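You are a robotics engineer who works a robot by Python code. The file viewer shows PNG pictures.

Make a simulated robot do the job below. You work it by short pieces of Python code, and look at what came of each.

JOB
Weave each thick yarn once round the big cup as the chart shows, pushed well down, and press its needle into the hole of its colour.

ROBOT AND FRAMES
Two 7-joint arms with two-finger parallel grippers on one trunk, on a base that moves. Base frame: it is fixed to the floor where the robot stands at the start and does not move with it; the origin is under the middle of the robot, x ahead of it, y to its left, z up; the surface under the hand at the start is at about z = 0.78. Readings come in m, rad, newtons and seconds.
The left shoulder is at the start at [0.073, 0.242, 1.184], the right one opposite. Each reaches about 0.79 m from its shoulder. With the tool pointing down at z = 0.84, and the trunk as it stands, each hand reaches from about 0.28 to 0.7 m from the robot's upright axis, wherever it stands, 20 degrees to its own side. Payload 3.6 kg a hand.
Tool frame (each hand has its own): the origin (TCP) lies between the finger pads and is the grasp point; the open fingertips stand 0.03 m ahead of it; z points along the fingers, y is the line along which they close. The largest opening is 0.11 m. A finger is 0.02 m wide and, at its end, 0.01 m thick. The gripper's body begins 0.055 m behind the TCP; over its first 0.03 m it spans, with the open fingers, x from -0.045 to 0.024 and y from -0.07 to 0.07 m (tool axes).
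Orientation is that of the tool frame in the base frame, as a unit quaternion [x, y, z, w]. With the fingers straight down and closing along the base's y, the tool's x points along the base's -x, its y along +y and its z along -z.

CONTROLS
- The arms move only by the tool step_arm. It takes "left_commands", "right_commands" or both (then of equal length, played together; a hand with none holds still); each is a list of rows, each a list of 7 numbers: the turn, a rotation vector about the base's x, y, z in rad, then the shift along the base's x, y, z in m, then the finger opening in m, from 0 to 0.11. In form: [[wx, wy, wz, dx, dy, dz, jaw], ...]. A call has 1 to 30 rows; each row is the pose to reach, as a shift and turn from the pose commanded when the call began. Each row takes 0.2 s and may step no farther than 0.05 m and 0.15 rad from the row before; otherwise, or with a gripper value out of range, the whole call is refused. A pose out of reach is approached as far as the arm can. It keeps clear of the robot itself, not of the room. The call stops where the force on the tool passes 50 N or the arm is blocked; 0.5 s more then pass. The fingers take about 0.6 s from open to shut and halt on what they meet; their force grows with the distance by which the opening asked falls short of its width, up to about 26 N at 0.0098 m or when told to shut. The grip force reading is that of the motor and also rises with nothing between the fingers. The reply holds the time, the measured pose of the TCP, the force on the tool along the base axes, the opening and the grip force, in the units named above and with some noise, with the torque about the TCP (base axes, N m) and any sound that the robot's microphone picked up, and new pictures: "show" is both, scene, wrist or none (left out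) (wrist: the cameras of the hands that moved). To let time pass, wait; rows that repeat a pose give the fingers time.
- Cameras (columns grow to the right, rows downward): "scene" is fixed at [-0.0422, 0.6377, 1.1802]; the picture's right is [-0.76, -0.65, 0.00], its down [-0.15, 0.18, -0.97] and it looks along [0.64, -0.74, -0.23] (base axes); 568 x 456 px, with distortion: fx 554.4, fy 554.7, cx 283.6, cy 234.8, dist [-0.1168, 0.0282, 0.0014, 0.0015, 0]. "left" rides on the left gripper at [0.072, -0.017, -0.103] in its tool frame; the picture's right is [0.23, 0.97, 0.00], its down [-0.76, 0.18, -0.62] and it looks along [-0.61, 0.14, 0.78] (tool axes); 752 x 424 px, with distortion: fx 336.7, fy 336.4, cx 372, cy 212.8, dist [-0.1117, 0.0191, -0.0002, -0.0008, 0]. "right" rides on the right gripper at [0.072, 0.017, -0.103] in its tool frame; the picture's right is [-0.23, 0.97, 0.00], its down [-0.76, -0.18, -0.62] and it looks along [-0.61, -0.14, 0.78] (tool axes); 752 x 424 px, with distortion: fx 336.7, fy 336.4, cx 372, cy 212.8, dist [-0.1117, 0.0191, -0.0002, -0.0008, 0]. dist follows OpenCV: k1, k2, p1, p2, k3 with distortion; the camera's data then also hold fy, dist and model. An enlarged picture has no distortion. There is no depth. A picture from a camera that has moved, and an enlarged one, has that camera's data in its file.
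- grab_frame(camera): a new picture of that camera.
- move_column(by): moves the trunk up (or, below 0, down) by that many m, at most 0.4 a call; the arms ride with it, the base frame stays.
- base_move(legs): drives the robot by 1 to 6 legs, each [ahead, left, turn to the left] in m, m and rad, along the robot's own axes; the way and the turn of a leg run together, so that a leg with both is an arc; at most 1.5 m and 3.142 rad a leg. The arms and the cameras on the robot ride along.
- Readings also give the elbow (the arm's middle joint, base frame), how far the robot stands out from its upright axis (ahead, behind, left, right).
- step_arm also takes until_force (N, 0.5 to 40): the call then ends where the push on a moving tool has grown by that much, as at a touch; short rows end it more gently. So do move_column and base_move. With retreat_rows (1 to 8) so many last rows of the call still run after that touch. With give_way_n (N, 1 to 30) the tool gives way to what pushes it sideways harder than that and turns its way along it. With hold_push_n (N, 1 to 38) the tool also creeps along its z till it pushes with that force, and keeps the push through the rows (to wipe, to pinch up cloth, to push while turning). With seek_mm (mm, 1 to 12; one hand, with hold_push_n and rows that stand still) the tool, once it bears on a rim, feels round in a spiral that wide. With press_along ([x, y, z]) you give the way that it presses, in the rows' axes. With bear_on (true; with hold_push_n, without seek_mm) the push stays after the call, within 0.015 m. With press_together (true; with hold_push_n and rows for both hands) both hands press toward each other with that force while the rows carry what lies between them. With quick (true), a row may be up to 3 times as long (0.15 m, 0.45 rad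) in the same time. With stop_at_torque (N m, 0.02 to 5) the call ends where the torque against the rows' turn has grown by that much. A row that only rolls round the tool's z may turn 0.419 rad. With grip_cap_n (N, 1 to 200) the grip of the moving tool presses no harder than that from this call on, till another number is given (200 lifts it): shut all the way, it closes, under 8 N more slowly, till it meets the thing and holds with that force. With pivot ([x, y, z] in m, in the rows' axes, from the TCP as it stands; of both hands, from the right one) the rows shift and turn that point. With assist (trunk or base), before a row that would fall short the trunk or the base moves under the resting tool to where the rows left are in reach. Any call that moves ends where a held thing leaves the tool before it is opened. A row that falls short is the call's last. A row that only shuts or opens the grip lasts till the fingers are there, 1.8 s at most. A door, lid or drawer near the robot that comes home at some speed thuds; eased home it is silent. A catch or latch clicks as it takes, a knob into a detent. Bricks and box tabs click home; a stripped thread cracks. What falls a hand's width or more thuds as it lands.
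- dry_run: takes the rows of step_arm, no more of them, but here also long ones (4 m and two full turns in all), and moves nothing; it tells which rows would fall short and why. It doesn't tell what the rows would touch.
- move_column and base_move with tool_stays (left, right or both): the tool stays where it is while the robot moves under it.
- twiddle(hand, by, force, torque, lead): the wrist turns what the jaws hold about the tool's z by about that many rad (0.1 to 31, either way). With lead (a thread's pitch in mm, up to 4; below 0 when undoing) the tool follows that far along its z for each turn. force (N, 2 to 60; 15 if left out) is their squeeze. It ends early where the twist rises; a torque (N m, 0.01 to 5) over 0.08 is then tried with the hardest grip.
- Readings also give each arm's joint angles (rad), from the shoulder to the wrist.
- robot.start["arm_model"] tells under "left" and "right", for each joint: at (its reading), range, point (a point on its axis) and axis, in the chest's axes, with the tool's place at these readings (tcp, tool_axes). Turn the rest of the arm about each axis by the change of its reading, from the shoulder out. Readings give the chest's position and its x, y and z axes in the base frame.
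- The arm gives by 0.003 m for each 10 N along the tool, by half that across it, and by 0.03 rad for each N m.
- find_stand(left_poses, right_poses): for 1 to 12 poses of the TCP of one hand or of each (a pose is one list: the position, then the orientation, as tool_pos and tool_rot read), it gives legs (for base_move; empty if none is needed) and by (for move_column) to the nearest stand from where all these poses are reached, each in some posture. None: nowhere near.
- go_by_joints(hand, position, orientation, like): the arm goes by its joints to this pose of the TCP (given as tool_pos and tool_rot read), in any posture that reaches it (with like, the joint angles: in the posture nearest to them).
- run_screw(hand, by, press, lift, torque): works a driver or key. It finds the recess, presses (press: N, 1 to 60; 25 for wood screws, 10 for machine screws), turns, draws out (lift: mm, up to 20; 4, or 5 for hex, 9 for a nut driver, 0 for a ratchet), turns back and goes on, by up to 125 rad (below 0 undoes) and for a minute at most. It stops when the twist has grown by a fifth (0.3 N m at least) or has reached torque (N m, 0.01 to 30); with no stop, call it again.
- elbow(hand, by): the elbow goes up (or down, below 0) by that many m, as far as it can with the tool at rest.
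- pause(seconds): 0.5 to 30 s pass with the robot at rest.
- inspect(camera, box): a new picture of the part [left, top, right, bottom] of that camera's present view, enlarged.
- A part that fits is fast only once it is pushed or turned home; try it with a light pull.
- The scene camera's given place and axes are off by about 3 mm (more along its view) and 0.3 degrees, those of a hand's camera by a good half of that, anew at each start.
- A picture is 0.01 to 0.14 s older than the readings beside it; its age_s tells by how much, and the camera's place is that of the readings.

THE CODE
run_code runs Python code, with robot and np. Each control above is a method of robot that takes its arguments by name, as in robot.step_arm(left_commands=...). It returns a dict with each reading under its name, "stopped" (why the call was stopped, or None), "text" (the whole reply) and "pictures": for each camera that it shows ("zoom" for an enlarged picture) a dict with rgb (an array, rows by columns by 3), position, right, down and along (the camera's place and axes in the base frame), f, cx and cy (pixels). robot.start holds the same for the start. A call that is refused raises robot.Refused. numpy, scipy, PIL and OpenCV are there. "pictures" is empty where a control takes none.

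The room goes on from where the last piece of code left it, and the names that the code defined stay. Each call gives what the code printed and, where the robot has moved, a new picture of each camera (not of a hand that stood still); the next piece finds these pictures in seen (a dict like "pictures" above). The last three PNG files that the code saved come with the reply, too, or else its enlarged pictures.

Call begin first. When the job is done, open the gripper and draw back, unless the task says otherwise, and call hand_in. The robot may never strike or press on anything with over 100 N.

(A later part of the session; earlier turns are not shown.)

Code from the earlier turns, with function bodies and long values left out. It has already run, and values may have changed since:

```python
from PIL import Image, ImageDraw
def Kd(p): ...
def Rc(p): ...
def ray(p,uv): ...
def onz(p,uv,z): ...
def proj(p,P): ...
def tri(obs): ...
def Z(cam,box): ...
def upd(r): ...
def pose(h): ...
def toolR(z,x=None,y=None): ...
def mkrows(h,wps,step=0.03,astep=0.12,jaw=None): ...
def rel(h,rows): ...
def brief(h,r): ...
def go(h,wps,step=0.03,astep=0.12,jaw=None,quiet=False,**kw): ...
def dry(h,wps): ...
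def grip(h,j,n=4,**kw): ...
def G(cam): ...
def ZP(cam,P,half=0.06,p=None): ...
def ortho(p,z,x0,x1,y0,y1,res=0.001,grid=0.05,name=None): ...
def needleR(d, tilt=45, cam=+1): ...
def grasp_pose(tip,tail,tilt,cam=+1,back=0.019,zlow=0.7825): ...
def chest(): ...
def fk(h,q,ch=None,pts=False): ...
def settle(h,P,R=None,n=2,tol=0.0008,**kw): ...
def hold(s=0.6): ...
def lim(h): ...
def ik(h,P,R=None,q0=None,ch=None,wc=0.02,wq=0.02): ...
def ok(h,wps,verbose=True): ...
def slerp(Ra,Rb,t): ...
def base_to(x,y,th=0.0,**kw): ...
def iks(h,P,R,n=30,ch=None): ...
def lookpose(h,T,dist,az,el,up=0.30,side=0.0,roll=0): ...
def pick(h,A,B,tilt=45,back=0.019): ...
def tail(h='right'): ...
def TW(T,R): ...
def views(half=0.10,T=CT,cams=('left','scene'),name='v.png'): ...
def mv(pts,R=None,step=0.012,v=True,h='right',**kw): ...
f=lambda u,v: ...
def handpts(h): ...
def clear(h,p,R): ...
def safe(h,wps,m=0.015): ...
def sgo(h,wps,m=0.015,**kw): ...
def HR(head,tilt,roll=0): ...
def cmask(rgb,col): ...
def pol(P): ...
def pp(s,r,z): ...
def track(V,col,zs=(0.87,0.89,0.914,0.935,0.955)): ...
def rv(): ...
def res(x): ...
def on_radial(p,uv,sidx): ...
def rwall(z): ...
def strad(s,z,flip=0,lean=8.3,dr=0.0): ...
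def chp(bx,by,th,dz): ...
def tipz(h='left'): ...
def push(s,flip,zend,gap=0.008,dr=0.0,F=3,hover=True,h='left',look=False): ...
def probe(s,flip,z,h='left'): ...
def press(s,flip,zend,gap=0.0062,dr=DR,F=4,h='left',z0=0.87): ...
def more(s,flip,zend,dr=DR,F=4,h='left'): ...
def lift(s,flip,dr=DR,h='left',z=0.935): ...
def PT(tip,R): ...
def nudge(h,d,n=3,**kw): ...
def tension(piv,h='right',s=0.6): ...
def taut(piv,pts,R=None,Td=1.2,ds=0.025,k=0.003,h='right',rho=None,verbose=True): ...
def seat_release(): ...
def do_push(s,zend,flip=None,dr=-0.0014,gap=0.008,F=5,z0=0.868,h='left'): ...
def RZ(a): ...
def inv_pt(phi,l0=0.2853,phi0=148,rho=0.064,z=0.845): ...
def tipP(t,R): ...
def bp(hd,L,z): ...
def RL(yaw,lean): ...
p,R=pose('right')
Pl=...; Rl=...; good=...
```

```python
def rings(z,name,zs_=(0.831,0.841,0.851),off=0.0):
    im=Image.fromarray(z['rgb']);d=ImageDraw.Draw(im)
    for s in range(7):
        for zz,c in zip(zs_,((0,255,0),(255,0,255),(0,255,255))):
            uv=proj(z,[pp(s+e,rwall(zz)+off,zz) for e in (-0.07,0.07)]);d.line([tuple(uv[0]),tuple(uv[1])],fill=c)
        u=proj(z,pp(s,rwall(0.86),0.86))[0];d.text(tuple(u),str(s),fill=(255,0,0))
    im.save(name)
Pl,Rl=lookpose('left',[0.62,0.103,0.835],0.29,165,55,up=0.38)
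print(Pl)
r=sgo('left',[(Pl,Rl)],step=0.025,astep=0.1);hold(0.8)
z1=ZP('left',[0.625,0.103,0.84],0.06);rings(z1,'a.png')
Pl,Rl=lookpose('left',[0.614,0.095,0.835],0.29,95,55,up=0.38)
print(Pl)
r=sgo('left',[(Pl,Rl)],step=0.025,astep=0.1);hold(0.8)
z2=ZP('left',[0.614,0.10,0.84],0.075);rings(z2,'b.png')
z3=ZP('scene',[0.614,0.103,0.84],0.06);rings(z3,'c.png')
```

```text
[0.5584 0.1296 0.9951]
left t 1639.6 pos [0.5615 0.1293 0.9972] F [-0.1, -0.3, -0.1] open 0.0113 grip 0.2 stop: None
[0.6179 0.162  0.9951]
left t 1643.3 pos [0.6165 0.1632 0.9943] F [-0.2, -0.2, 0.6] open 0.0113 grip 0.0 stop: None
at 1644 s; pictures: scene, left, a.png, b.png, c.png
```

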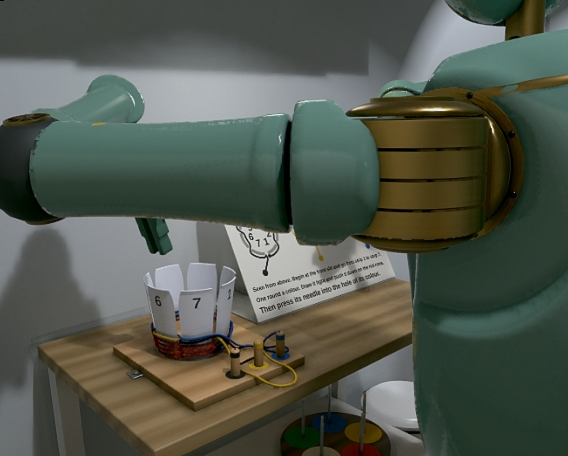

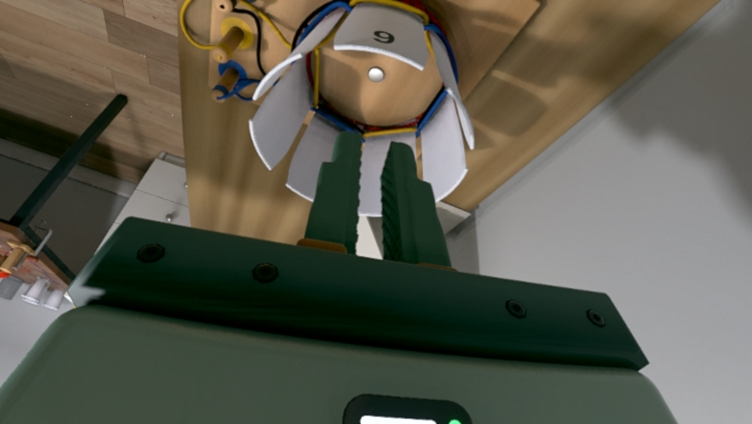

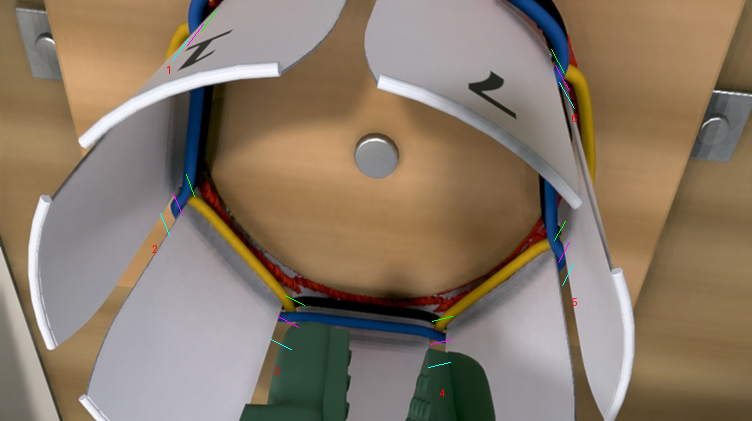

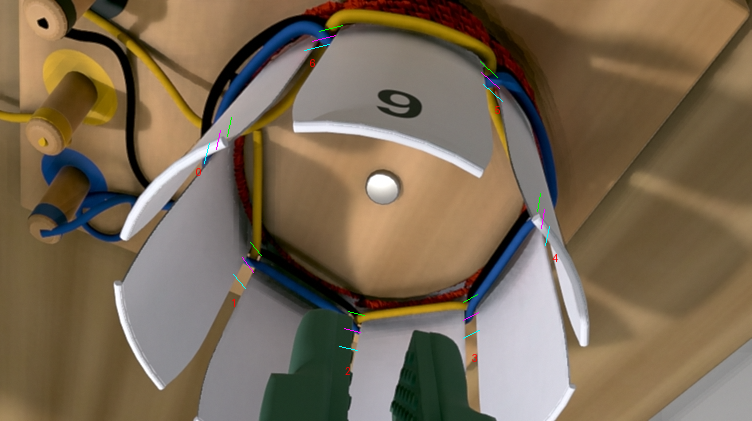

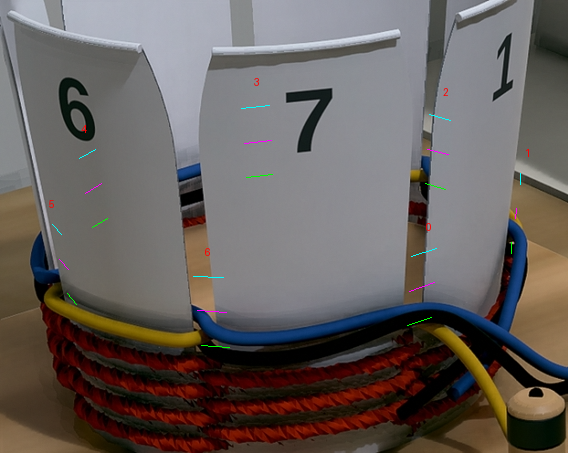

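```python
p,R=pose('left')
Pl,Rl=lookpose('left',[0.70,0.05,0.835],0.52,140,48,up=0.36)
print(Pl)
r=sgo('left',[(p+[-0.02,0.03,0.06],R),(Pl,Rl)],step=0.025,astep=0.1)
r=base_to(-0.08,0.02,0.0)
grip('left',0.07,n=4);grip('right',0.07,n=4)
a=ZP('scene',[0.57,0.10,0.85],0.115)
r=hold(20)
b=ZP('scene',[0.57,0.10,0.85],0.115)
print(pose('left')[0],pose('right')[0],r['left_mean force'],r['right_mean force'])
zr=ZP('right',[0.56,0.09,0.83],0.11)
```

```text
[0.5218 0.2116 1.1548]
left t 1646.8 pos [0.5229 0.2101 1.1557] F [-0.6, -0.2, -0.2] open 0.0113 grip 0.1 stop: None
base [-0.0793, 0.0152, 0.001] None
left t 1649.9 pos [0.3925 0.2046 1.156 ] F [0.3, 0.5, 0.3] open 0.0701 grip 0.2 stop: None
right t 1651.3 pos [ 0.3986 -0.2385  1.    ] F [-0.1, -0.1, 0.7] open 0.0698 grip 0.1 stop: None
[0.3925 0.2046 1.156 ] [ 0.3986 -0.2385  1.    ] [0.01, 0.0, -0.04] [-0.04, -0.03, -0.01]
at 1671 s; pictures: scene, right, left, 2003_zoom.png, 2006_zoom.png, 2008_zoom.png
```

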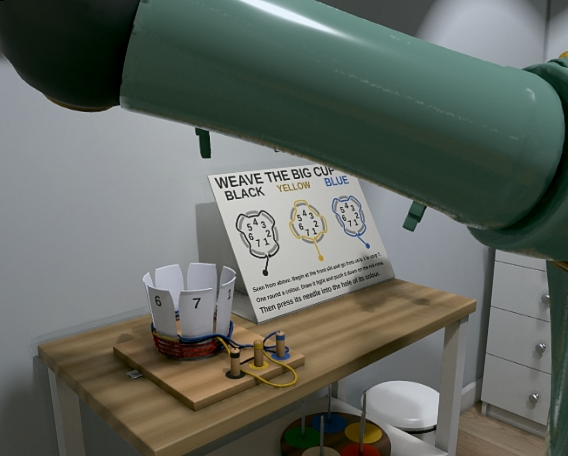

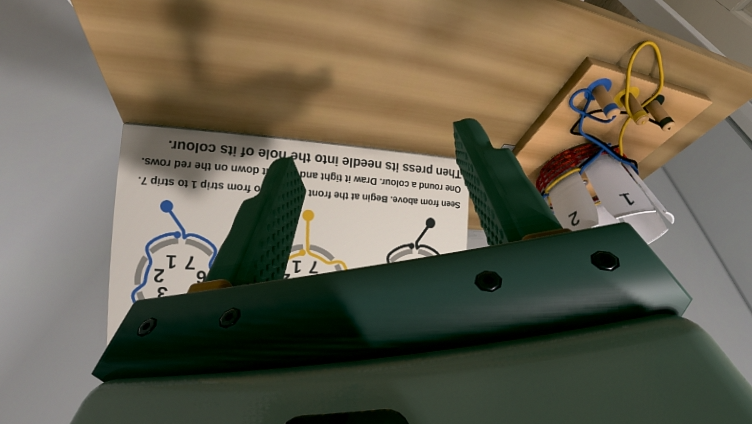

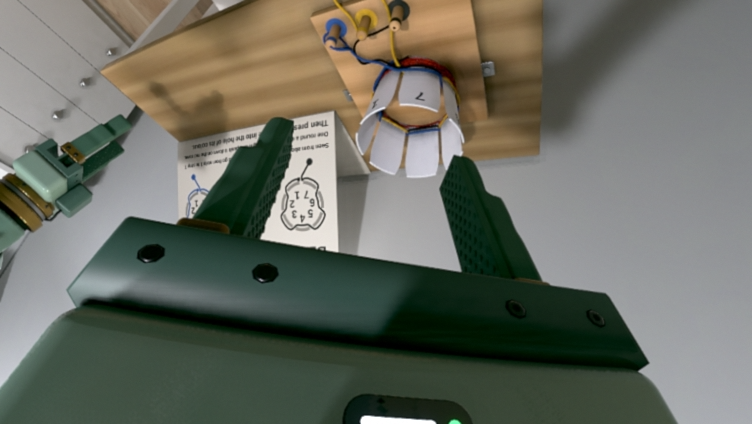

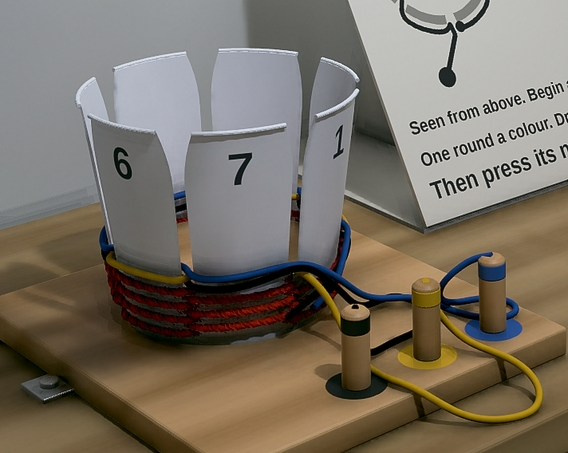

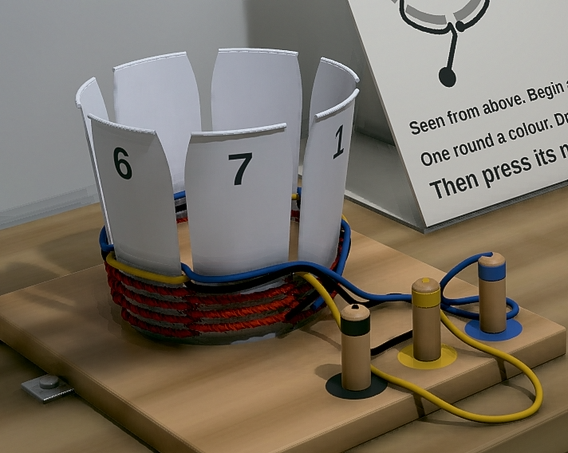

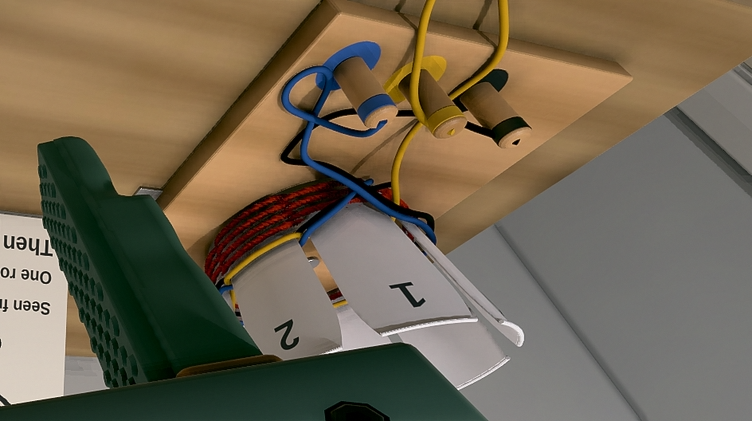

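```python
z=Z('scene',[205,165,405,325]);Image.fromarray(z['rgb']).save('a.png')
s0=robot.start['pictures']['scene']['rgb'];s1=G('scene')['rgb']
Image.fromarray(np.hstack([s0,s1])).save('b.png')
```

```text
at 1671 s; pictures: a.png, b.png
```

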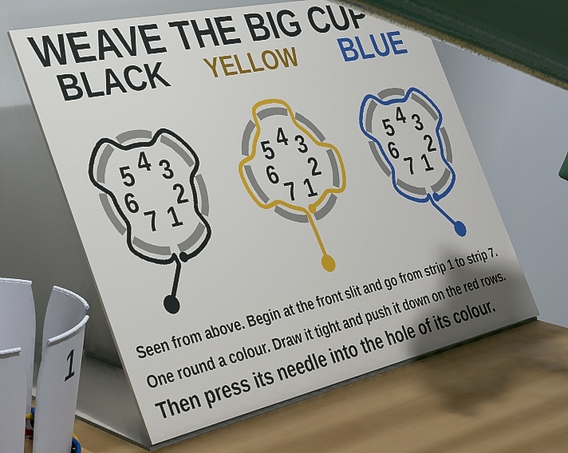

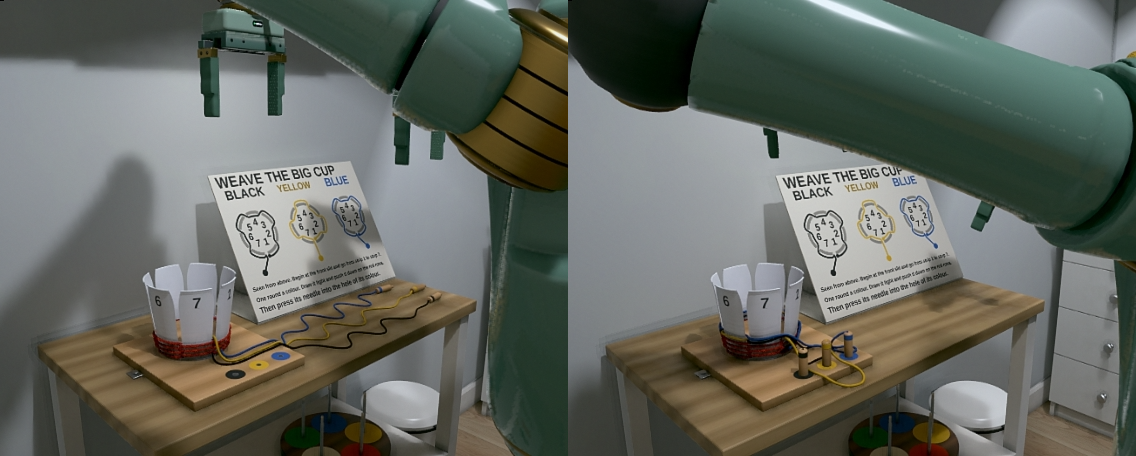

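Request:
hand_in()

```text
Handed in.
```

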